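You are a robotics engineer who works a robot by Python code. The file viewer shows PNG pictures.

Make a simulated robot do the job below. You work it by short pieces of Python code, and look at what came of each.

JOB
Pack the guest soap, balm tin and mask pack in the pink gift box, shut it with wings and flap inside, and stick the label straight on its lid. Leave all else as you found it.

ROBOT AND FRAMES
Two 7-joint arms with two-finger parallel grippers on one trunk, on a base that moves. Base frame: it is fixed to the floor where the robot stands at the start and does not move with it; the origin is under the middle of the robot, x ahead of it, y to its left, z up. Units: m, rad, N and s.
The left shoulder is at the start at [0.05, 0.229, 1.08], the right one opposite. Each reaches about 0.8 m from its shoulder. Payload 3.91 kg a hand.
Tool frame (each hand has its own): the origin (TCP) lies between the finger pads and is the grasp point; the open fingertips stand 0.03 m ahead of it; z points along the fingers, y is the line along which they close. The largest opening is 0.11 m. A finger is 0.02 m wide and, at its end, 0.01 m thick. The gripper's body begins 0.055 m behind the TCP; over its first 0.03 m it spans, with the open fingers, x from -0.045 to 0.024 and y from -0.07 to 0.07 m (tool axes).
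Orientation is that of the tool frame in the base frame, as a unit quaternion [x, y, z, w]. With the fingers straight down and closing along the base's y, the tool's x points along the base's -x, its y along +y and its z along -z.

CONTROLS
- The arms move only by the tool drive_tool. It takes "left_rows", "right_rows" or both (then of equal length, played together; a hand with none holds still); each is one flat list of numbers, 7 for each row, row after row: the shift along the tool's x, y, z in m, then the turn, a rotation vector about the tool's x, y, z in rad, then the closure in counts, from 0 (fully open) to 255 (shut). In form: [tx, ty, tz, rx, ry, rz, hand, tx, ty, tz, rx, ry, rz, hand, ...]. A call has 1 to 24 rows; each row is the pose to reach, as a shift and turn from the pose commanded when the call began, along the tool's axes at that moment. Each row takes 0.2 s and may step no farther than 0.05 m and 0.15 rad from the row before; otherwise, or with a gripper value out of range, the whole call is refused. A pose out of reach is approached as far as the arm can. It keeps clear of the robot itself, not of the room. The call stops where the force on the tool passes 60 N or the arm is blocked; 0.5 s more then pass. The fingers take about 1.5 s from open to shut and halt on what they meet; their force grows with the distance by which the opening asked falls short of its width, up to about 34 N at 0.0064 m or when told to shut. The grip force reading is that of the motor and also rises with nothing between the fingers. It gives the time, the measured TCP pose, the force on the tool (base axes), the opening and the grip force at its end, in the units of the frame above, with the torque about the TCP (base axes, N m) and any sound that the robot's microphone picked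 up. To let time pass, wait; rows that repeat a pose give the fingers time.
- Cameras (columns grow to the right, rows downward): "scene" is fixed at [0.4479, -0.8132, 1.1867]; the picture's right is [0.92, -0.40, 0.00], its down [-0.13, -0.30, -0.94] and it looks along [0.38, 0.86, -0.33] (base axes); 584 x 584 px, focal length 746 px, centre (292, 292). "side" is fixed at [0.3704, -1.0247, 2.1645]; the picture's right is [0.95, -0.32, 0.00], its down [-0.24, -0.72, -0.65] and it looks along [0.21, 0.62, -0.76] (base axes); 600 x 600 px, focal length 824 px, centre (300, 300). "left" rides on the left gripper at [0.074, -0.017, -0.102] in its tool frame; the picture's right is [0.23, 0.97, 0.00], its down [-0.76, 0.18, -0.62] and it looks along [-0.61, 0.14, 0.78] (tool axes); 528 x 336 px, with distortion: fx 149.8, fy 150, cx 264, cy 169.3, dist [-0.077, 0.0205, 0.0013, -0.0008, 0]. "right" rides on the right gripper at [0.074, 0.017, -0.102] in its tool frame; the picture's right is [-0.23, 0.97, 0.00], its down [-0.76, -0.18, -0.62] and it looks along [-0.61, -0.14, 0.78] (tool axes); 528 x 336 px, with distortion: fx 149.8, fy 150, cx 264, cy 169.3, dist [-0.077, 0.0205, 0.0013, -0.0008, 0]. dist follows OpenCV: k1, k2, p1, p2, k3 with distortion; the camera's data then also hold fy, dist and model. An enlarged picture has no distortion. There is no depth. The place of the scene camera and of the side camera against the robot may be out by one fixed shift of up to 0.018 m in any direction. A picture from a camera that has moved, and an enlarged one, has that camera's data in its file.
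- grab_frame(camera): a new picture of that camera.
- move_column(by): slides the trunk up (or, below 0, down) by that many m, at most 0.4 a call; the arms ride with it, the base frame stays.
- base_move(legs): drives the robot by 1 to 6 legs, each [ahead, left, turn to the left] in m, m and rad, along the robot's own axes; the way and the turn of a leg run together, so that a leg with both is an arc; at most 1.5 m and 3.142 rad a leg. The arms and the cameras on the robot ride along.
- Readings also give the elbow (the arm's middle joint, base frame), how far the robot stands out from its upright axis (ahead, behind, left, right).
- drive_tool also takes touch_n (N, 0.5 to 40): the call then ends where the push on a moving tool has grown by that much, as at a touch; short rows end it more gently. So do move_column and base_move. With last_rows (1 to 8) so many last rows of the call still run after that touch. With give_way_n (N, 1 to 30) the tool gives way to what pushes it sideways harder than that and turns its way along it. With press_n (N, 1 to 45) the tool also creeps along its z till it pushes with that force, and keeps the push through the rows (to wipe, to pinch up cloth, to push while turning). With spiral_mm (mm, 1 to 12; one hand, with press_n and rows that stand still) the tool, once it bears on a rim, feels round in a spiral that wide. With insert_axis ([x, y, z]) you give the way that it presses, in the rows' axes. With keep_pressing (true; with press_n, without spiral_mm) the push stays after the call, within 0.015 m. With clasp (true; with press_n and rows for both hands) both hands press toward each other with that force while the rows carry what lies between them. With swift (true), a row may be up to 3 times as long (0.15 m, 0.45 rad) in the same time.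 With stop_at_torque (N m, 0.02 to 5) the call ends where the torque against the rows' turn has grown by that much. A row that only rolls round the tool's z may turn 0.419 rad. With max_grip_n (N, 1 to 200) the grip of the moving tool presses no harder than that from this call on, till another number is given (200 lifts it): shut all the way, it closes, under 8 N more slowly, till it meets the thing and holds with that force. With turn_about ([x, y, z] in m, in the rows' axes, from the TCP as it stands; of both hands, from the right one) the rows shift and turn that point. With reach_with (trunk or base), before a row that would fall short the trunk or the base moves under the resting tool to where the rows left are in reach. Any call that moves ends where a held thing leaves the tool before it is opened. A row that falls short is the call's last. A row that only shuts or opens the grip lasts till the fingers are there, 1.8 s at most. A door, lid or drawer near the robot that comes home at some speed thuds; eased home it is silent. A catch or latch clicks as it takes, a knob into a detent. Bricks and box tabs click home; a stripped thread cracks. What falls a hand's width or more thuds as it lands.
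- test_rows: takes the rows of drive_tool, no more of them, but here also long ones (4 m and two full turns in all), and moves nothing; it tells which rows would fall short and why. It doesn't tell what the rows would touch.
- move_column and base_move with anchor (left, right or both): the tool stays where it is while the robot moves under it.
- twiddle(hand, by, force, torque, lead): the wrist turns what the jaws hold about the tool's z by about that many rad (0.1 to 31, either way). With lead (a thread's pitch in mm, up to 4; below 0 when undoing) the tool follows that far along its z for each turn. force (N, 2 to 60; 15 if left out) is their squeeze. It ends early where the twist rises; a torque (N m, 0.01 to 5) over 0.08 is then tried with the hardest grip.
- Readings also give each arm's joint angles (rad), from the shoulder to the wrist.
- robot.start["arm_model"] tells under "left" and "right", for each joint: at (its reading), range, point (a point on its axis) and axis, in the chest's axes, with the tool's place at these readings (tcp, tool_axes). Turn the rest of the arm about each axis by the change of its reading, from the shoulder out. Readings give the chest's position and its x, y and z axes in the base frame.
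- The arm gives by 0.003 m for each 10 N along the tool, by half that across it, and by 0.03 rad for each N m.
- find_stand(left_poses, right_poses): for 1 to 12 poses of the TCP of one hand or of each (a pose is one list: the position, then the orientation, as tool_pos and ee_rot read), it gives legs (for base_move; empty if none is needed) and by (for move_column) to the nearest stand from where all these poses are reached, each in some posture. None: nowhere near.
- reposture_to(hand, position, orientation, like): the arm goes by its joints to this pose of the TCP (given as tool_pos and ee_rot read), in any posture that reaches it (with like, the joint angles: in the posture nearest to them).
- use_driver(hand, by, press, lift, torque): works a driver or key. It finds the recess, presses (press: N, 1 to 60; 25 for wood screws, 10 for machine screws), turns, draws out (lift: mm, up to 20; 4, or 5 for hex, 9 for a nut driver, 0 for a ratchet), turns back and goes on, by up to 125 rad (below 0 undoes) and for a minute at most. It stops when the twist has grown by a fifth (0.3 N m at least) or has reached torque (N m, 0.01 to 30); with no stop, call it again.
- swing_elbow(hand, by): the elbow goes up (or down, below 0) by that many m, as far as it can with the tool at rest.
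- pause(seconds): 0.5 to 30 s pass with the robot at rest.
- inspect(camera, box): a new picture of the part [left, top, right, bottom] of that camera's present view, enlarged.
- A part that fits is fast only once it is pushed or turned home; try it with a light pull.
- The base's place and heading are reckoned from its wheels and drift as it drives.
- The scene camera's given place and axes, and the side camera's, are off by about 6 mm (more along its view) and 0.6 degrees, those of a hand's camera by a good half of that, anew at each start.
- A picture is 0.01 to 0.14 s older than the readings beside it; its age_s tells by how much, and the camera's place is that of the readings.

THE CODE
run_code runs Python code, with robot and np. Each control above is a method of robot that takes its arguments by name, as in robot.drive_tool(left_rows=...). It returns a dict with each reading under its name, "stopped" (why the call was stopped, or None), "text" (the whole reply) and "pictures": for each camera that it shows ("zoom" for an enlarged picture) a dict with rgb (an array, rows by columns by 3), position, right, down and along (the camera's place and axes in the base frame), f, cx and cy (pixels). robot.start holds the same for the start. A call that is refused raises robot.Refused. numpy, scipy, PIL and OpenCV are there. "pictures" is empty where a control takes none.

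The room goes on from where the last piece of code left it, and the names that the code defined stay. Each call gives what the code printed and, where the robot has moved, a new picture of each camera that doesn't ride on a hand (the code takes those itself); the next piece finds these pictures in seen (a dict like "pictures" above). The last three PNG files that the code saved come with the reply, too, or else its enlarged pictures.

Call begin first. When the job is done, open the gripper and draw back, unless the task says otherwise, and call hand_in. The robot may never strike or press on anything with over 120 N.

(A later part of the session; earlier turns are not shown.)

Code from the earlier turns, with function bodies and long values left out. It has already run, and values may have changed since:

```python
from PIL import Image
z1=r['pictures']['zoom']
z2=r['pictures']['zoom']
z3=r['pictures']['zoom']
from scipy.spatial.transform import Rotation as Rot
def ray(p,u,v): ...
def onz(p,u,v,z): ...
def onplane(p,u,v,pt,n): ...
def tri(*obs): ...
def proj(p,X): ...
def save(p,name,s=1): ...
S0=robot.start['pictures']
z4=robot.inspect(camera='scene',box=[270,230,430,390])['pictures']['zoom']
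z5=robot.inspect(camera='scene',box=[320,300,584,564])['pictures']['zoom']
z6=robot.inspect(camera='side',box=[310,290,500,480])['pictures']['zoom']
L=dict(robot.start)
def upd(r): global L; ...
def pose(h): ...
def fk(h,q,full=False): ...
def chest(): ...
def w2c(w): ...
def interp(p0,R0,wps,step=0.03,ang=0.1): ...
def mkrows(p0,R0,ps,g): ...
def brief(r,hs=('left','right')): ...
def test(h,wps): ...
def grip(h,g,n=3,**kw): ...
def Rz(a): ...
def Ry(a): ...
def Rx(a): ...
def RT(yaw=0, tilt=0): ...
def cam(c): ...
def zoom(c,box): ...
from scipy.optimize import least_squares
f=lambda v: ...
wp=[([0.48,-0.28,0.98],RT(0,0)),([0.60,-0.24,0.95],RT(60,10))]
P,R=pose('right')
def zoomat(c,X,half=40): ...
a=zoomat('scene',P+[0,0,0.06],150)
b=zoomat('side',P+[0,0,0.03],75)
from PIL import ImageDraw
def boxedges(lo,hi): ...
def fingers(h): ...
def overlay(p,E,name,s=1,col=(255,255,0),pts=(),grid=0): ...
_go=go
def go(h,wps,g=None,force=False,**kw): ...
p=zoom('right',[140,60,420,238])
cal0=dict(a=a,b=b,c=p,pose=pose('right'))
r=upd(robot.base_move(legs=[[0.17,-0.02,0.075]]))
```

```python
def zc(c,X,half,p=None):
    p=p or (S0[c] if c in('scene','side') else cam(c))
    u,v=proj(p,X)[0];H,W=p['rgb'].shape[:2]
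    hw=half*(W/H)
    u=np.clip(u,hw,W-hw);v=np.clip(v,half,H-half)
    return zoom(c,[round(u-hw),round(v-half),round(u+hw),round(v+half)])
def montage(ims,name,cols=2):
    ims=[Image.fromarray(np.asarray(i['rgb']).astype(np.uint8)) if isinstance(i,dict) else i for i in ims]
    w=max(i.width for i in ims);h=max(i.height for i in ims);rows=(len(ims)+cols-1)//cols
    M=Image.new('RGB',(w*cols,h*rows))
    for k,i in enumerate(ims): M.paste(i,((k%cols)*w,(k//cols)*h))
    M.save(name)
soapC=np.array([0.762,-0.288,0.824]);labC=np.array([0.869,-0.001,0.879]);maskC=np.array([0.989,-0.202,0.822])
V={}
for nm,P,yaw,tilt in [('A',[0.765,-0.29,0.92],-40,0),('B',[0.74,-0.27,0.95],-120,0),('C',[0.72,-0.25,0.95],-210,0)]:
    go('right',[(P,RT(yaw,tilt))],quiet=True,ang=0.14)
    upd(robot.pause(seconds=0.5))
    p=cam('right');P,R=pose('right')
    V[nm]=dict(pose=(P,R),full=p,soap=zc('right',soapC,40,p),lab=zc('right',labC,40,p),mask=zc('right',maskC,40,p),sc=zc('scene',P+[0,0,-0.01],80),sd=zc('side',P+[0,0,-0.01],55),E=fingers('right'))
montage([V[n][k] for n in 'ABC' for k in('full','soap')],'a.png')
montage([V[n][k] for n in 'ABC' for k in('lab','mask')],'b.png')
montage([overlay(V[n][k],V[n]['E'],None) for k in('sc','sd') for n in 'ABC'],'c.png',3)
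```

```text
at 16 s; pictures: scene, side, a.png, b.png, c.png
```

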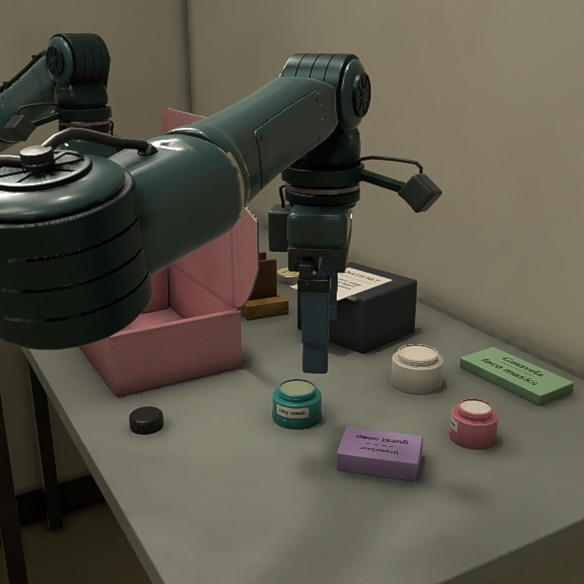

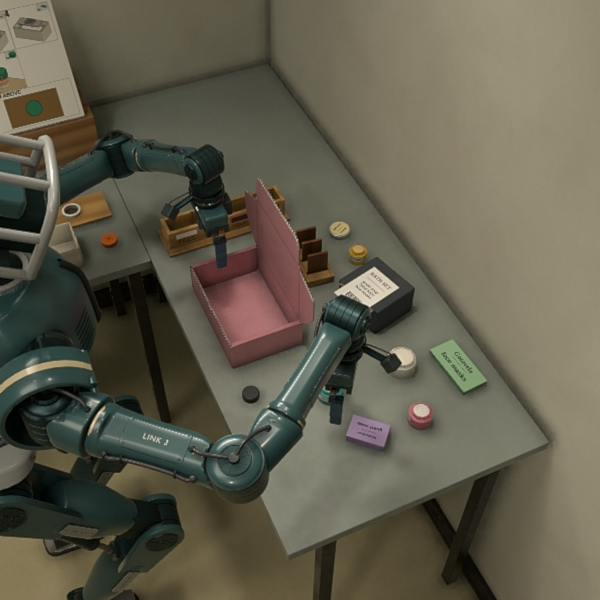

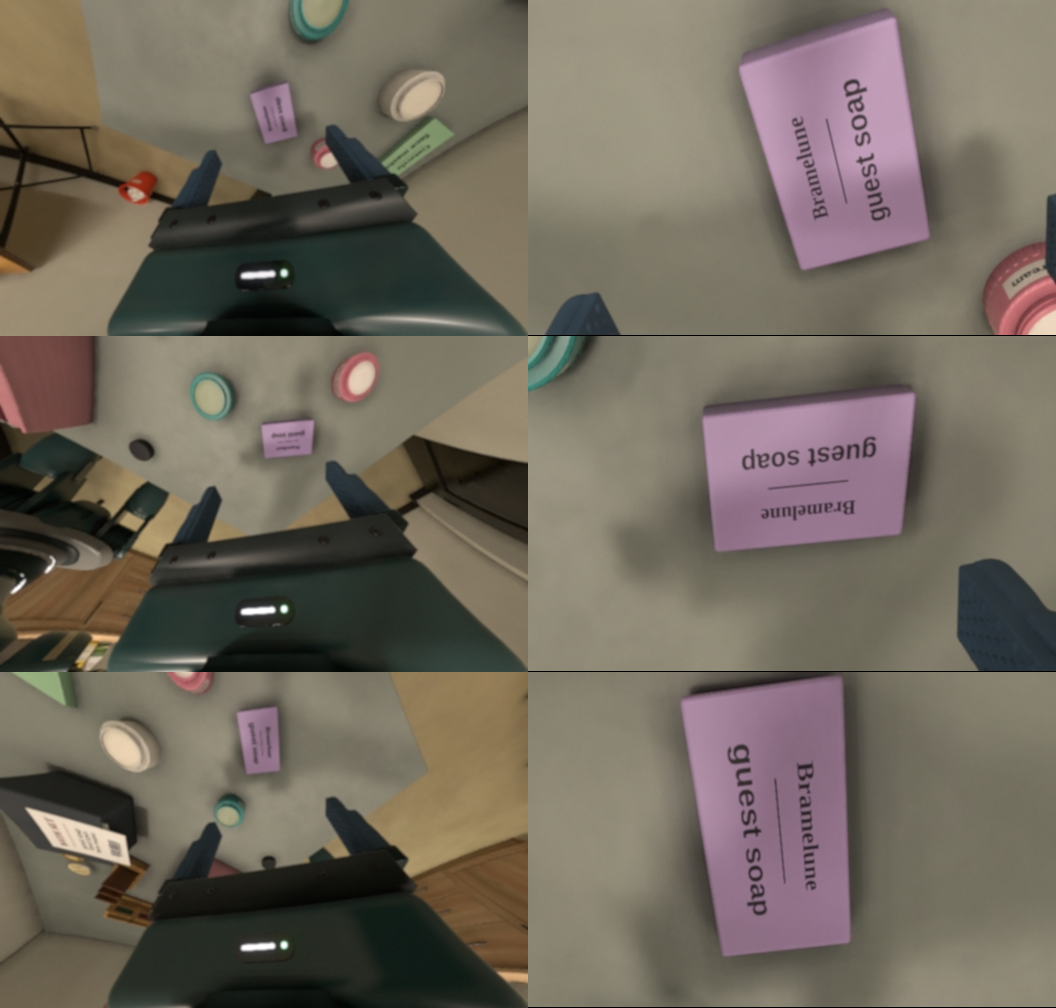

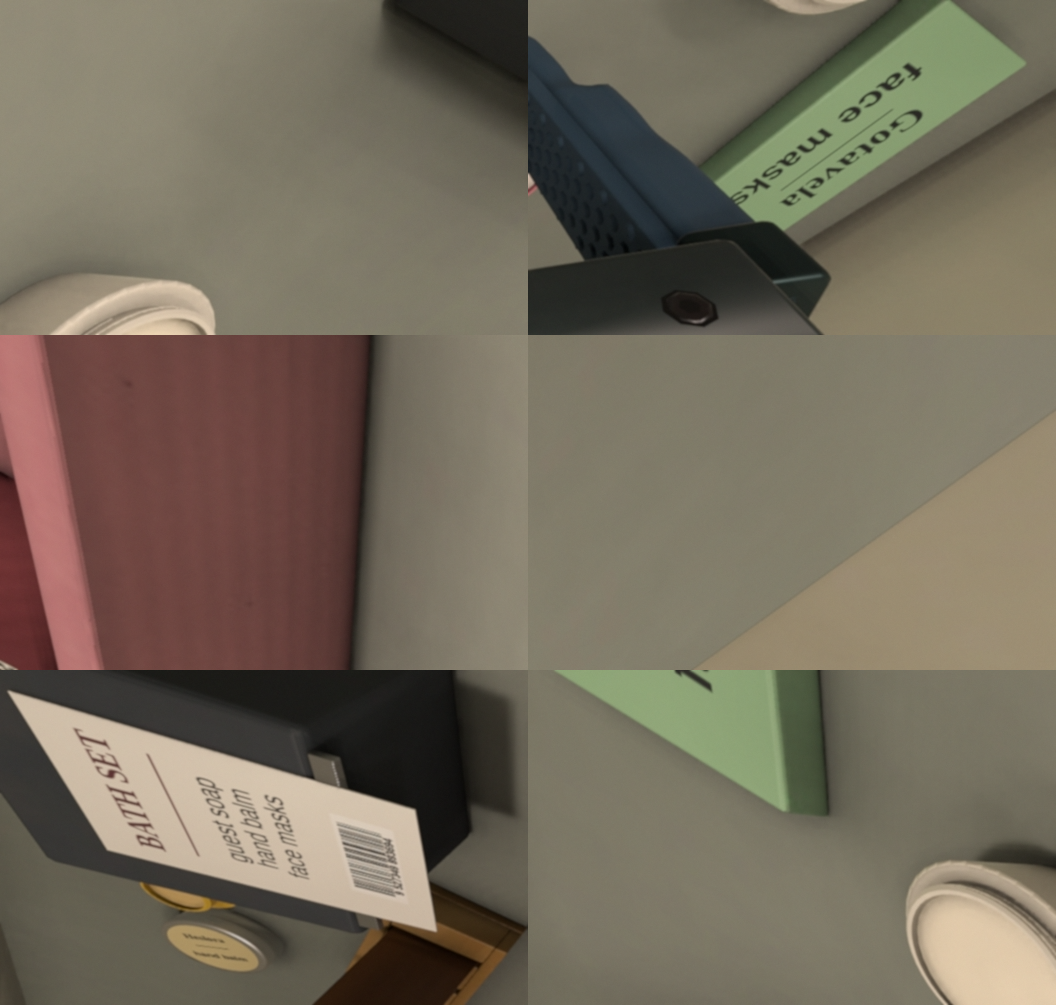

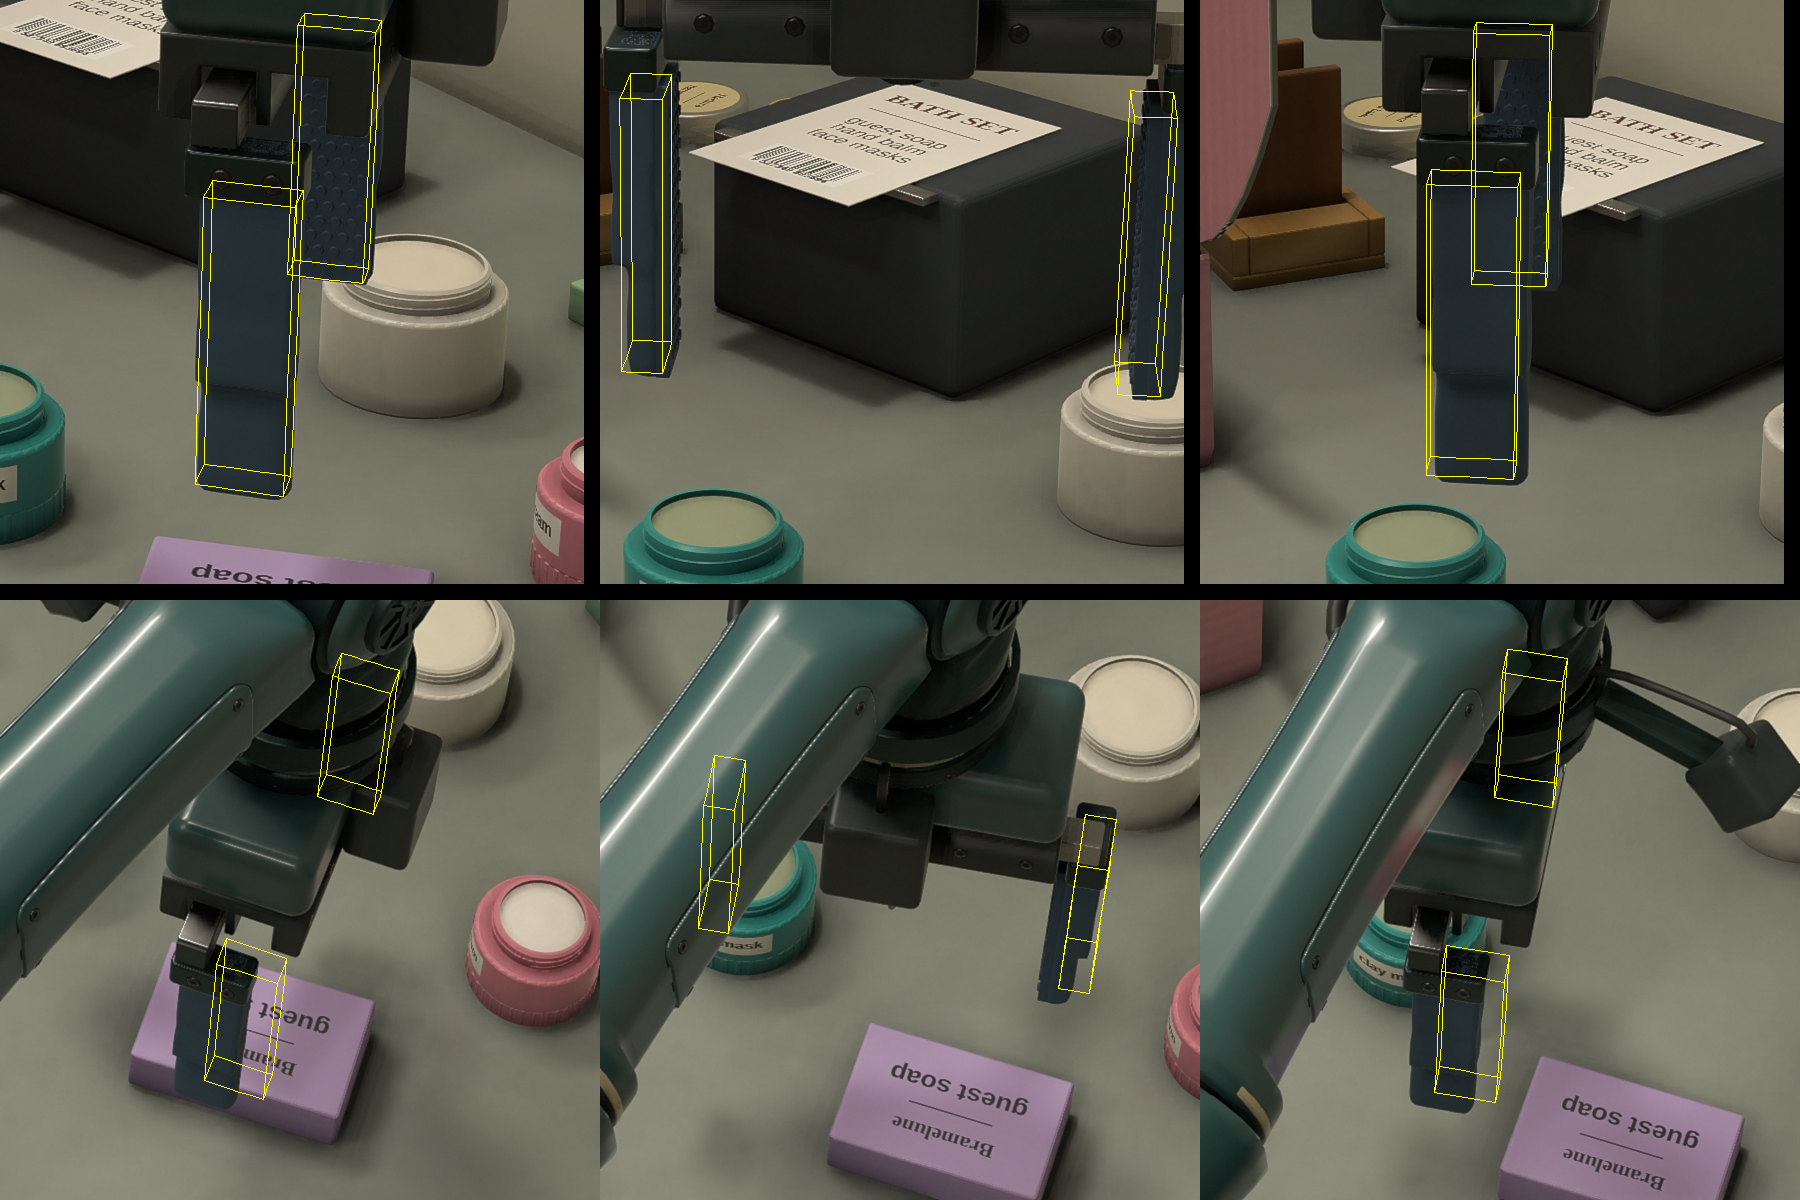

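```python
CORR={c:np.zeros(6) for c in('scene','side','left','right')}
def fix(p,c,corr=None):
    v=CORR[c] if corr is None else corr
    B=np.array([p['right'],p['down'],p['along']],float).T
    U,_,Vt=np.linalg.svd(B);B=U@Vt
    q=dict(p);q['position']=np.array(p['position'])+B@v[:3]
    B2=B@Rot.from_rotvec(v[3:]).as_matrix()
    q['right'],q['down'],q['along']=B2.T
    return q
OBS=[] # name, cam, pic, u, v, sigma px
def ob(n,c,p,u,v,s=1.5): OBS.append((n,c,p,u,v,s))
for n,a_,b_ in [('soap1',(58,282),(138,394)),('soap2',(227,301),(255,428)),('soap3',(219,364),(234,496)),('soap4',(37,338),(113,459)),
  ('mask1',(310,126),(379,188)),('mask2',(383,104),(450,155)),('mask3',(561,183),(559,287)),('mask4',(488,211),(486,322))]:
    ob(n,'scene',z5,*a_);ob(n,'side',z6,*b_)
for n,a_,b_ in [('labFL',(75,207),(189,438)),('labFR',(236,260),(296,532)),('labBR',(447,183),(467,418)),('labBL',(290,138),(362,330))]:
    ob(n,'scene',z4,*a_);ob(n,'side',z1,*b_)
for n,a_,b_ in [('bNFt',(171,462),(218,508)),('bNFb',(181,578),(226,569)),('bNBt',(415,416),(415,442)),('bNBb',(417,523),(415,501)),('bFFt',(74,353),(111,291)),('bFBt',(277,320),(291,234)),('lidN',(397,176),(408,290)),('lidF',(271,126),(290,105)),('wingN',(447,246),(447,385)),('wingF',(244,151),(259,80)),('tin',(510,342),(518,187))]:
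    ob(n,'scene',z2,*a_,2);ob(n,'side',z3,*b_,2)
for vw,pts in dict(A=[(369,17),(402,238),(274,270),(212,70)],B=[(176,78),(387,57),(374,198),(188,215)],C=[(196,284),(154,29),(315,8),(322,270)]).items():
    for i,uv in enumerate(pts): ob('soap%d'%(i+1),'right',V[vw]['soap'],*uv,2.5)
ob('mask1','right',V['A']['mask'],419,1,3);ob('mask2','right',V['A']['mask'],498,63,3);ob('mask1','right',V['C']['mask'],259,141,3)
for n,uv in dict(labBR=(8,21),labFR=(416,139),labFL=(437,261),labBL=(106,180)).items(): ob(n,'right',V['C']['lab'],*uv,3)
KN=[] # known point, cam, pic, uv, sigma
for vw,d1,d2 in[('A',(2,3),(-28,10)),('B',(8,5),(-22,10)),('C',(10,5),(-24,11))]:
    P,R=V[vw]['pose'];X=P+R.apply([0,0,0.03])
    KN.append((X,'scene',V[vw]['sc'],proj(V[vw]['sc'],X)[0]+d1,4));KN.append((X,'side',V[vw]['sd'],proj(V[vw]['sd'],X)[0]+d2,3))
P,R=cal0['pose']
for s_,d in((1,(23,5)),(-1,(15,2))):
    X=P+R.apply([0,s_*0.055,0.03]);KN.append((X,'right',cal0['c'],proj(cal0['c'],X)[0]+np.array(d)/2,2))
def BA(cams=('scene','side','right','left')):
    names=sorted({o[0] for o in OBS});names=[n for n in names if sum(o[0]==n for o in OBS)>1]
    X0=[tri(*[(fix(o[2],o[1]),o[3],o[4]) for o in OBS if o[0]==n])[0] for n in names]
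    def res(x):
        C={c:x[6*i:6*i+6] for i,c in enumerate(cams)};X=dict(zip(names,x[6*len(cams):].reshape(-1,3)));r=[]
        for n,c,p,u,v,s in OBS:
            if n in X: r+=list((proj(fix(p,c,C[c]),X[n])[0]-[u,v])/s)
        for Xk,c,p,uv,s in KN: r+=list((proj(fix(p,c,C[c]),Xk)[0]-uv)/s)
        for c in cams: r+=list(C[c]/(np.array([.01]*3+[.01]*3) if c in('scene','side') else np.array([.004]*3+[.007]*3)))
        return np.array(r)
    s=least_squares(res,np.r_[np.concatenate([CORR[c] for c in cams]),np.ravel(X0)],x_scale=0.01)
    for i,c in enumerate(cams): CORR[c]=s.x[6*i:6*i+6]
    print('rms',np.sqrt(np.mean(s.fun**2)),'max',np.abs(s.fun).max())
    return dict(zip(names,s.x[6*len(cams):].reshape(-1,3)))
PT=BA()
print(CORR)
for n in PT: print(n,PT[n])
```

```text
rms 0.4464493454286839 max 1.5213798894403627
{'scene': array([ 0.0013, -0.0052,  0.0022, -0.0072, -0.0045, -0.0018]), 'side': array([ 0.0013, -0.006 ,  0.0023, -0.0027,  0.0035, -0.0117]), 'left': array([ 0., -0.,  0.,  0.,  0., -0.]), 'right': array([-0.0061, -0.0009, -0.0006, -0.0077, -0.0008,  0.0015])}
bFBt [0.6925 0.2006 0.873 ]
bFFt [0.541  0.1855 0.8714]
bNBb [ 0.7206 -0.0313  0.7988]
bNBt [ 0.7197 -0.0336  0.8736]
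bNFb [ 0.566  -0.0495  0.8001]
bNFt [ 0.5656 -0.0483  0.8741]
labBL [0.9144 0.0625 0.8737]
labBR [ 0.9415 -0.0079  0.8739]
labFL [0.8079 0.0216 0.8737]
labFR [ 0.8356 -0.05    0.8742]
lidF [0.6933 0.189  1.0221]
lidN [ 0.7181 -0.0167  1.022 ]
mask1 [ 0.9628 -0.137   0.8133]
mask2 [ 1.0196 -0.1257  0.8118]
mask3 [ 1.0392 -0.2439  0.813 ]
mask4 [ 0.9833 -0.2544  0.8138]
soap1 [ 0.7561 -0.2386  0.8179]
soap2 [ 0.8145 -0.284   0.8192]
soap3 [ 0.7849 -0.3232  0.8184]
soap4 [ 0.7262 -0.2777  0.819 ]
tin [0.9084 0.2532 0.8115]
wingF [0.6867 0.2536 0.9936]
wingN [ 0.7239 -0.0846  0.9942]
at 16 s; pictures: none, as the robot has not moved
```

```python
go('right',[([0.77,-0.28,0.95],RT(-38,0))],quiet=True,ang=0.14)
BO=np.array([0.6297,0.076,0.799]);BY=5.9
def B(x,y,z=0): return BO+Rz(BY).apply([x,y,z])
def toB(X): return Rz(BY).inv().apply(np.array(X)-BO)
def boxE(): return [(B(*a),B(*b)) for a,b in boxedges([-0.0765,-0.1175,0],[0.0765,0.1175,0.074])]
for nm,P,yaw,tilt in [('D',B(-0.01,0.0,0.24),6,15),('E',B(-0.04,0.0,0.24),-70,5),('F',B(-0.04,0.02,0.24),70,5)]:
    go('left',[(P,RT(yaw,tilt))],quiet=True,ang=0.14)
    upd(robot.pause(seconds=0.5))
    p=cam('left');P,R=pose('left')
    V[nm]=dict(pose=(P,R),full=p,box=zc('left',B(0,0,0.04),100,p),E=fingers('left'))
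    overlay(V[nm]['box'],boxE()+V[nm]['E'],nm+'.png',2)
```

```text
at 31 s; pictures: scene, side, D.png, E.png, F.png
```

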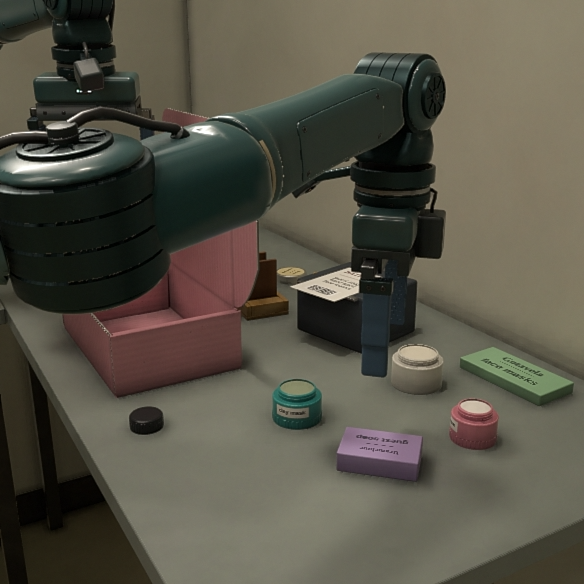

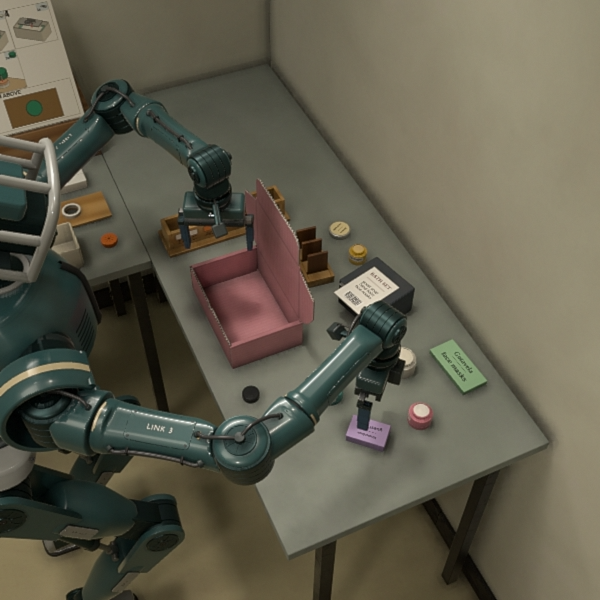

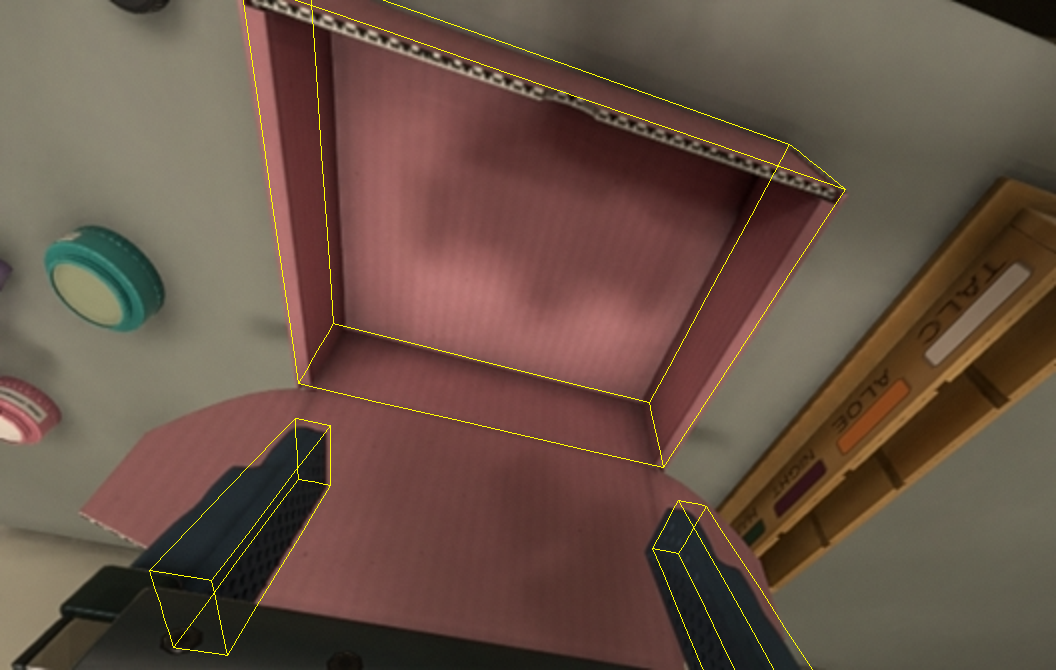

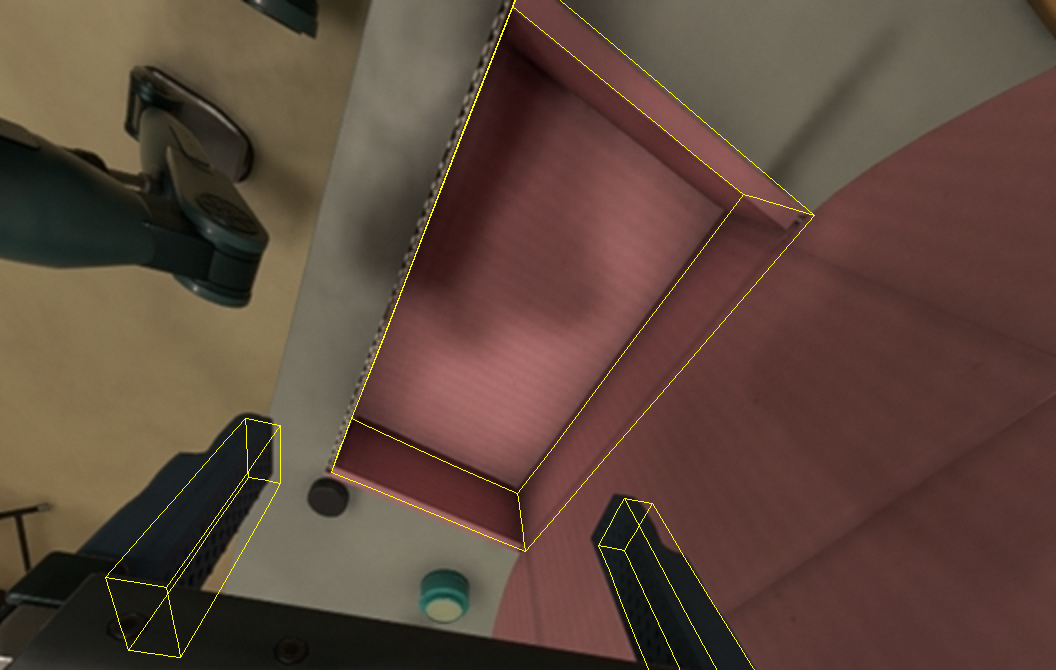

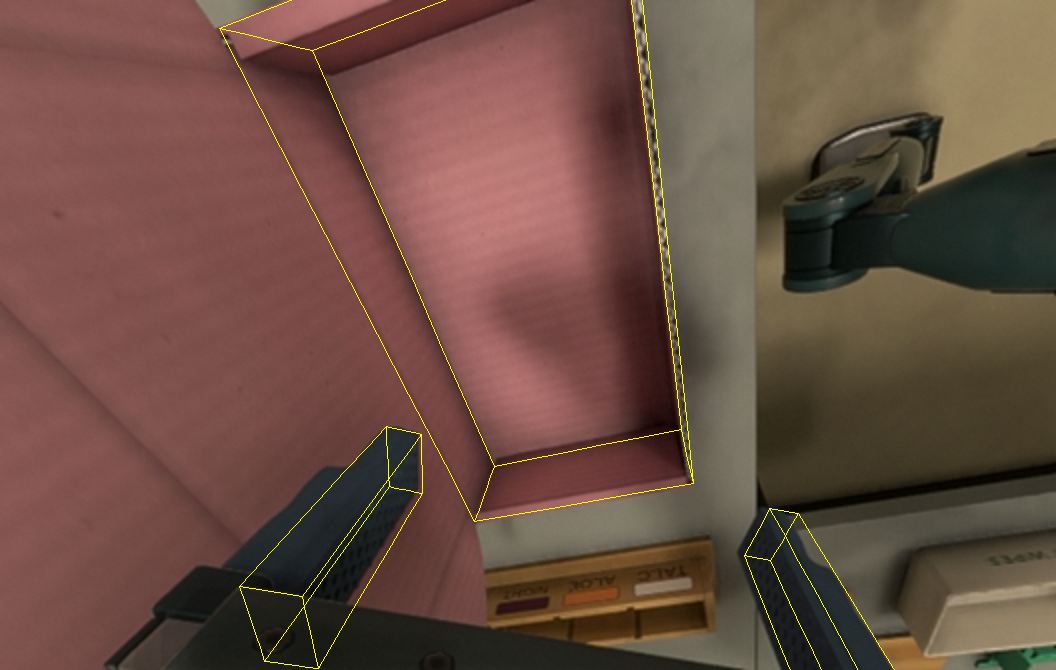

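```python
go('left',[(B(-0.06,0.12,0.24),RT(10,5)),([0.56,0.32,1.03],RT(0,10))],quiet=True,ang=0.14)
def tcp(tip,R): return np.array(tip,float)-R.apply([0,0,0.03])
def tip(h):
    P,R=pose(h);return P+R.apply([0,0,0.03])
sC=np.mean([PT['soap%d'%i] for i in(1,2,3,4)],0)
Rg=RT(-37.8,10);ax=Rz(-37.8).apply([1,0,0])
tp=np.r_[sC[:2],0.8045]-ax*0.002
go('right',[(tcp(tp+[0,0,0.06],Rg),Rg)],g=w2c(0.075),quiet=True)
go('right',[(tcp(tp+[0,0,0.025],Rg),Rg)],step=0.01)
p=cam('right');q=fix(zc('right',sC,70,p),'right')
overlay(q,fingers('right')+[(PT['soap%d'%i],PT['soap%d'%(i%4+1)]) for i in(1,2,3,4)],'a.png',2)
```

```text
> right joints allow a turn about the tool's z of: [4.887, -1.222]
right p [ 0.7652 -0.275   0.8579] q [ 0.32   0.943 -0.027  0.084] F [ 0.5  0.7 -0.4] w 0.0748 gf 0.0 
    J [ 1.47   0.782 -1.515  1.368 -1.808  1.494 -1.815] el [ 0.4864 -0.4228  1.0541]
at 36 s; pictures: scene, side, a.png
```

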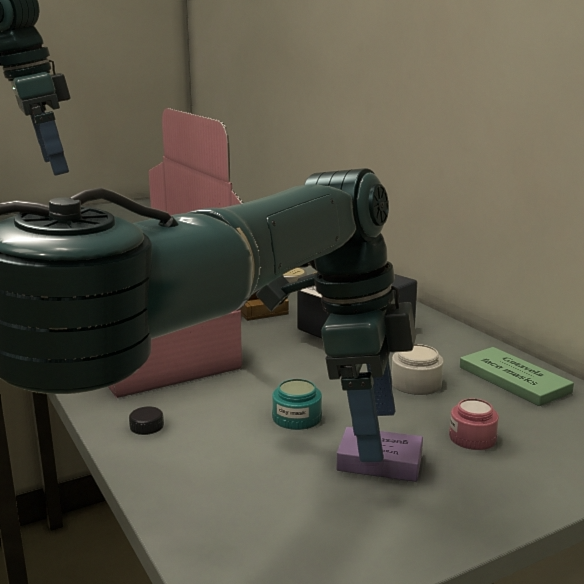

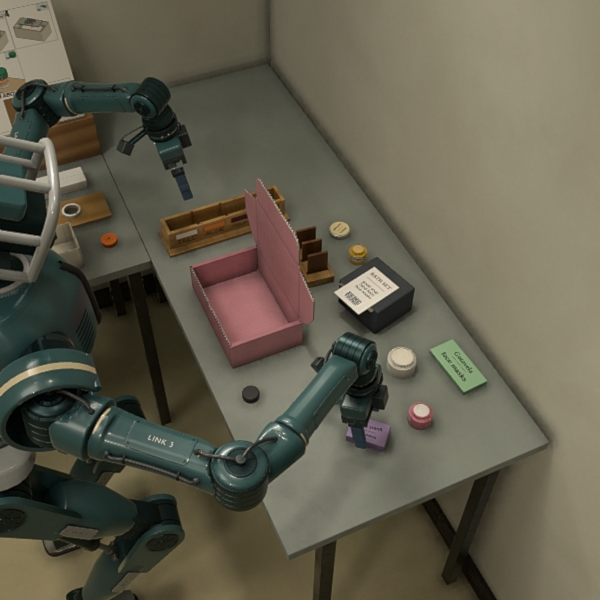

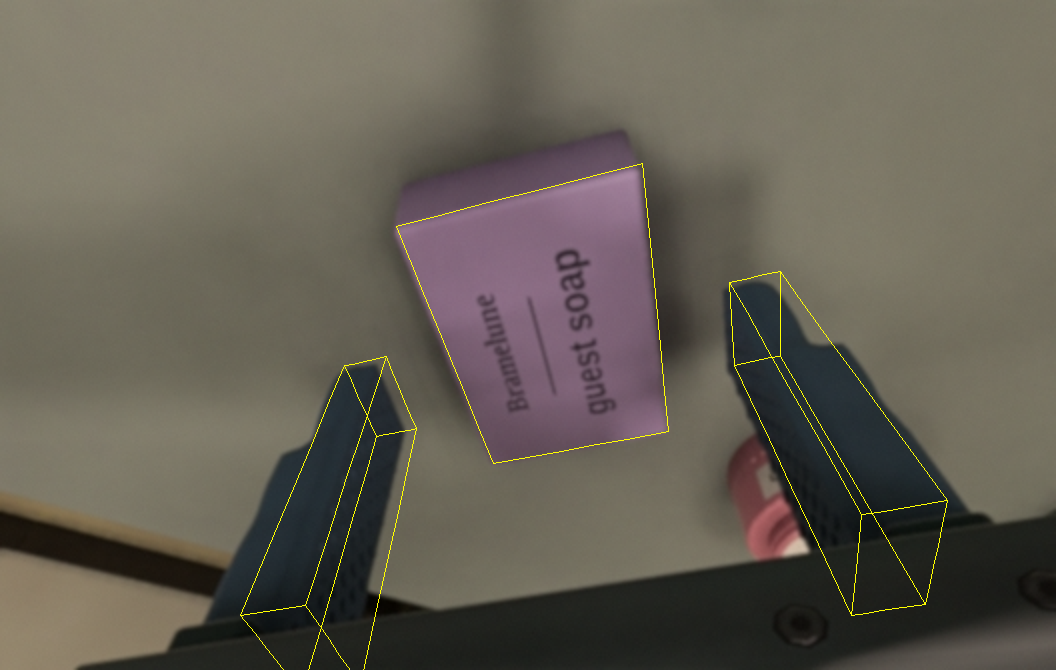

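```python
go('right',[(tcp(tp,Rg),Rg)],step=0.008,touch_n=4)
grip('right',255,n=3,max_grip_n=12)
print(tip('right'))
go('right',[(tcp(tp+[0,0,0.03],Rg),Rg)],step=0.01,quiet=True)
go('right',[(tcp(tp+[-0.02,0,0.13],Rg),Rg)],step=0.025)
save(cam('right'),'a.png',2)
```

```text
> right joints allow a turn about the tool's z of: [4.887, -1.222]
right p [ 0.7654 -0.2774  0.8345] q [ 0.325  0.942 -0.031  0.08 ] F [ 0.6 -0.6 -0.1] w 0.0748 gf 0.1 
    J [ 1.433  0.771 -1.527  1.347 -1.826  1.459 -1.808] el [ 0.4898 -0.4217  1.0445]
  > right joints allow a turn about the tool's z of: [4.887, -1.222]
right p [ 0.7652 -0.2777  0.8343] q [ 0.325  0.942 -0.031  0.08 ] F [-0.3  0.2  0.3] w 0.0495 gf 10.4 
    J [ 1.431  0.773 -1.527  1.349 -1.826  1.459 -1.808] el [ 0.4898 -0.4217  1.0445]
[ 0.7691 -0.281   0.8047]
  > right joints allow a turn about the tool's z of: [4.887, -1.222]
right p [ 0.7444 -0.2778  0.9638] q [ 0.322  0.943 -0.025  0.085] F [-0.5  1.  -1.2] w 0.0495 gf 9.9 
    J [ 1.635  0.829 -1.436  1.459 -1.724  1.71  -1.801] el [ 0.4805 -0.4372  1.0935]
at 43 s; pictures: scene, side, a.png
```

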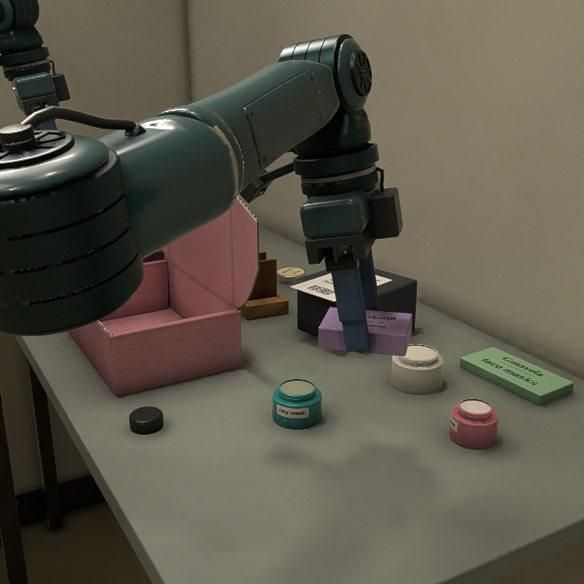

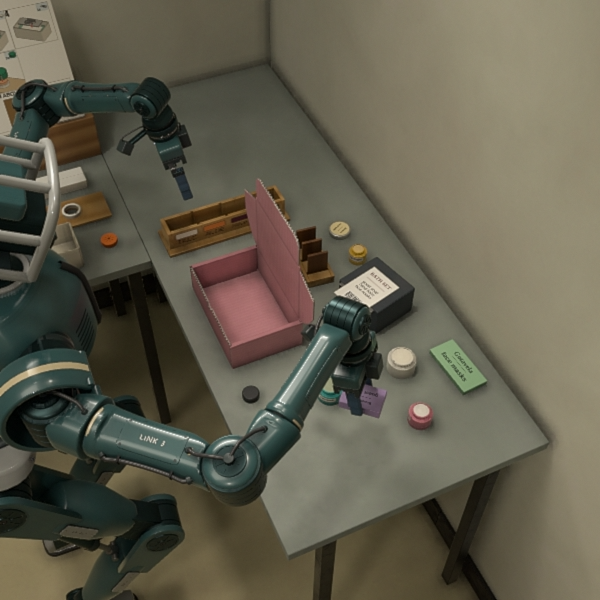

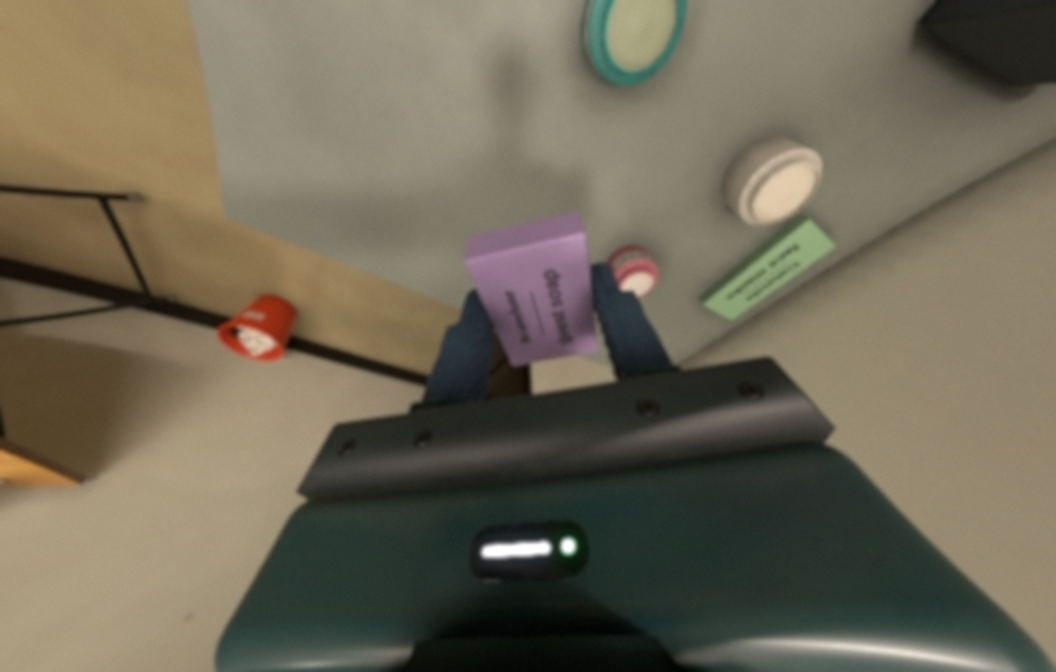

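```python
Rp=RT(BY,10)
go('right',[(tcp([0.63,-0.22,0.93],Rp),RT(-10,10)),(tcp(B(-0.01,-0.05,0.125),Rp),Rp),(tcp(B(0.0,0.055,0.125),Rp),Rp)],quiet=True)
go('right',[(tcp(B(0.024,0.055,0.085),Rp),Rp)],step=0.015)
p=cam('right');overlay(fix(p,'right'),boxE(),'a.png',2)
z=zoom('side',[160,160,360,380]);save(z,'b.png')
```

```text
> right joints allow a turn about the tool's z of: [5.061, -1.047]
right p [0.644  0.1331 0.9135] q [-0.053  0.995  0.004  0.089] F [-0.9 -0.6 -0.2] w 0.0495 gf 10.0 
    J [ 1.597 -0.101 -1.538  1.234 -1.731  1.562 -1.84 ] el [ 0.5433 -0.1631  1.0876]
at 48 s; pictures: scene, side, a.png, b.png
```

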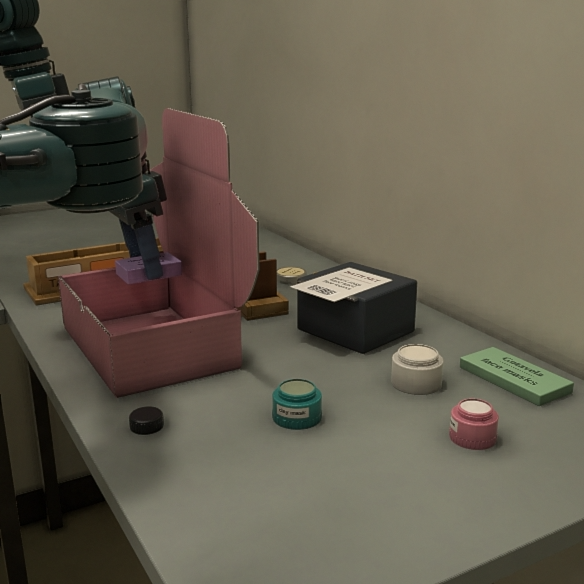

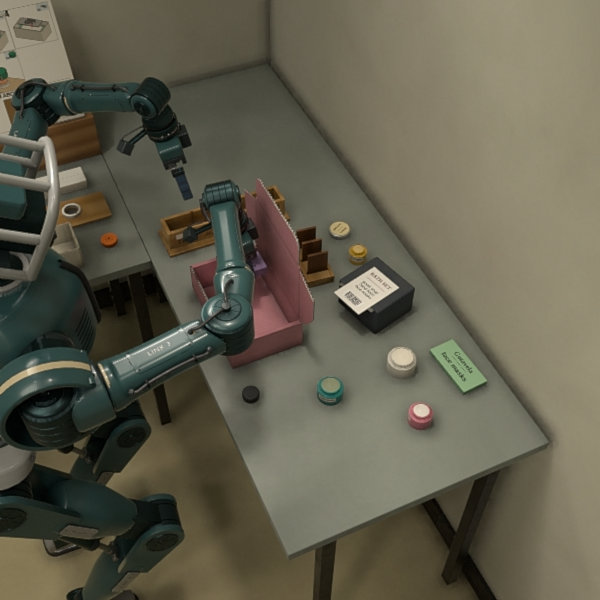

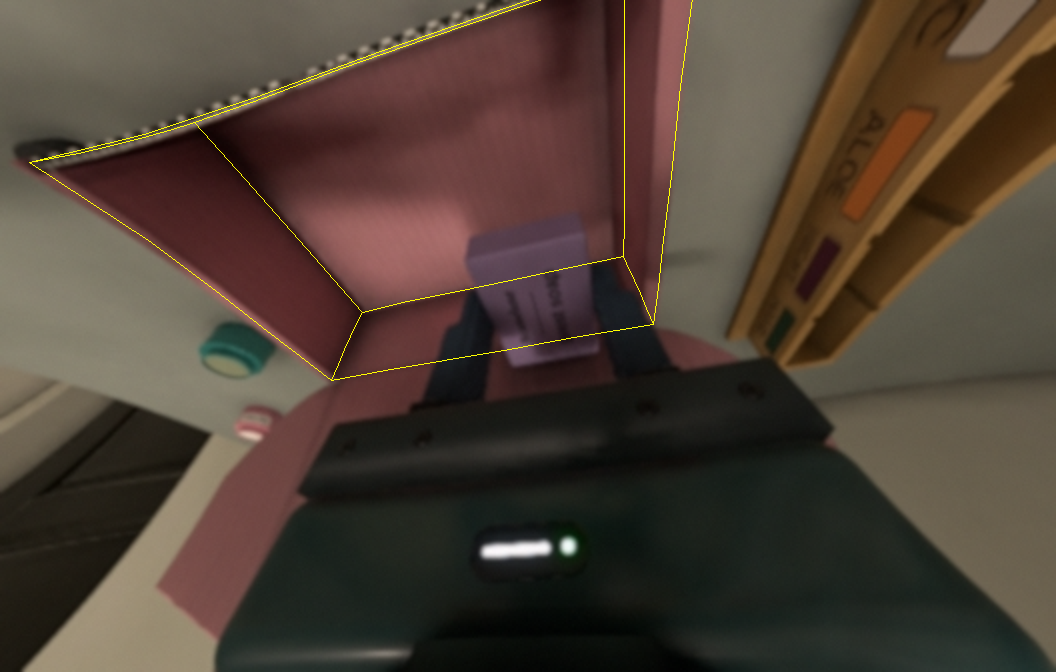

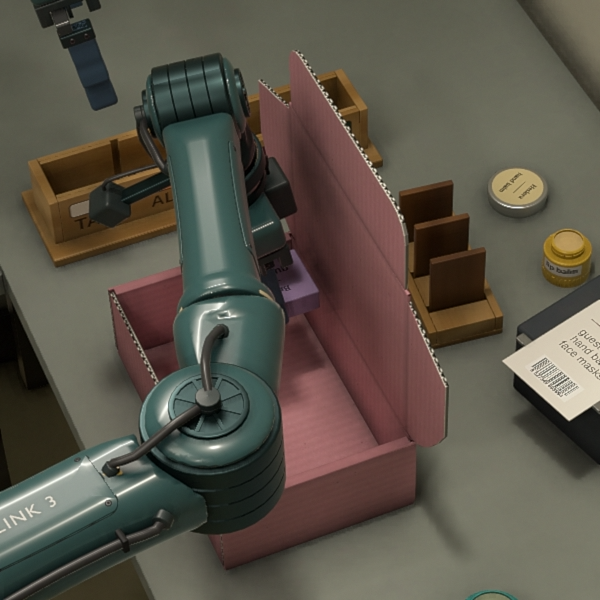

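```python
go('right',[(tcp(B(0.026,0.055,0.025),Rp),Rp)],step=0.012,quiet=True)
go('right',[(tcp(B(0.026,0.055,0.0055),Rp),Rp)],step=0.003,touch_n=3)
print(toB(tip('right')))
p=cam('right');save(p,'a.png',2)
z=zoom('scene',[20,150,290,420]);save(z,'b.png')
```

```text
err 0.004 0.003
STOPPED: stopped in row 7 (right hand): the force on the tool changed by as much as was asked; the commanded pose now lies on the row's line, as far along as the tool got
  > right joints allow a turn about the tool's z of: [5.236, -1.047]
  > stopped in row 7 (right hand): the force on the tool changed by as much as was asked; the commanded pose now lies on the row's line, as far along as the tool got
right p [0.6452 0.1334 0.838 ] q [-0.05   0.995  0.005  0.087] F [-0.8  0.2  0.2] w 0.0495 gf 10.5 
    J [ 1.477 -0.112 -1.632  1.201 -1.808  1.443 -1.829] el [ 0.5427 -0.1583  1.0504]
[0.0265 0.0555 0.0095]
at 52 s; pictures: scene, side, a.png, b.png
```

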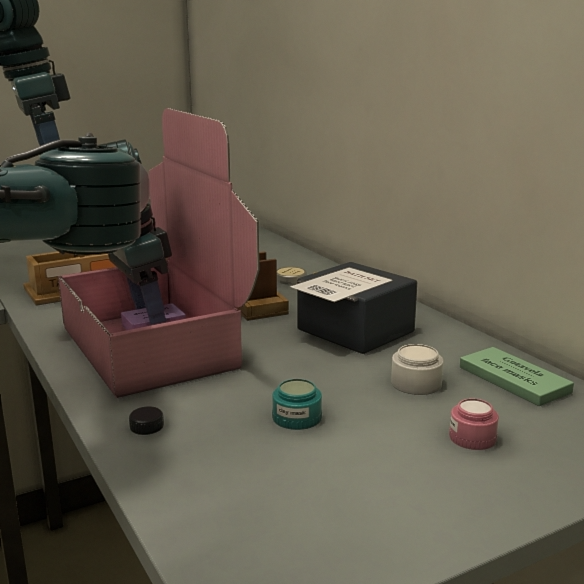

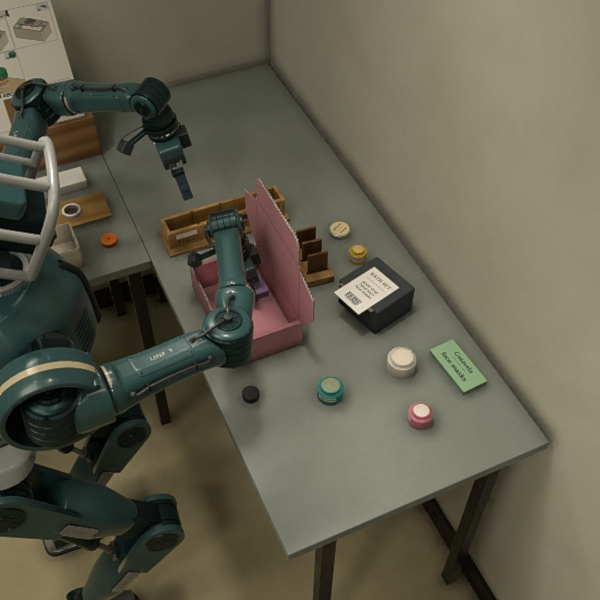

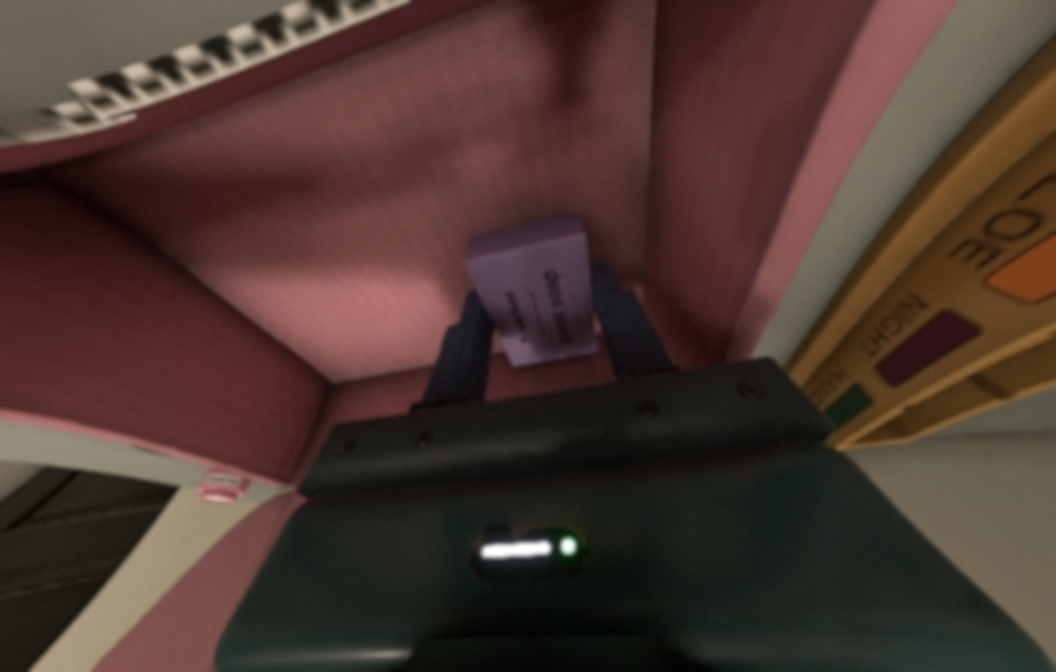

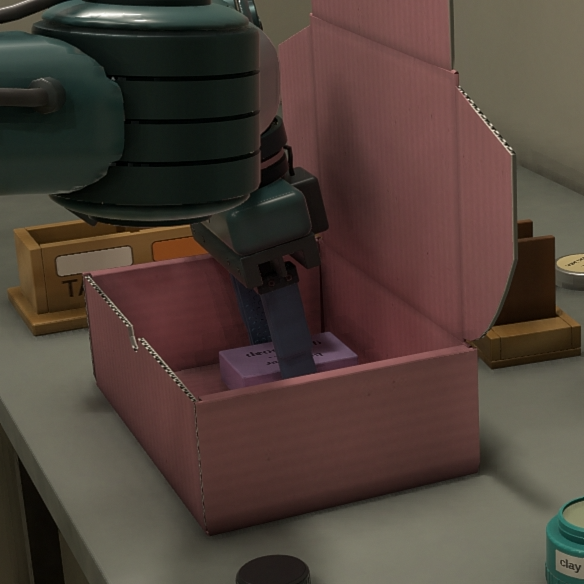

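```python
grip('right',w2c(0.061),n=4)
go('right',[(tcp(B(0.024,0.055,0.05),Rp),Rp)],step=0.01,quiet=True)
go('right',[(tcp(B(0.0,0.05,0.125),Rp),Rp)],step=0.02,quiet=True)
p=cam('right');save(p,'a.png',2)
go('right',[(tcp(B(-0.02,-0.1,0.14),Rp),Rp),([0.60,-0.27,1.0],RT(-10,10))])
a=zoom('scene',[230,220,330,320]);b=zoom('side',[285,205,385,305])
montage([a,b],'b.png')
```

```text
> right joints allow a turn about the tool's z of: [5.236, -1.047]
right p [0.6441 0.1334 0.8374] q [-0.05   0.995  0.005  0.087] F [0.  0.1 0.2] w 0.0608 gf 0.0 
    J [ 1.477 -0.108 -1.632  1.21  -1.81   1.443 -1.824] el [ 0.5443 -0.165   1.0515]
  > right joints allow a turn about the tool's z of: [4.887, -1.047]
right p [ 0.6004 -0.2693  1.0027] q [ 0.084  0.993 -0.009  0.088] F [ 0.5  0.6 -0.3] w 0.0608 gf 0.1 
    J [ 1.684  1.147 -1.323  2.073 -1.524  1.787 -1.977] el [ 0.4032 -0.5047  1.1008]
at 60 s; pictures: scene, side, a.png, b.png
```

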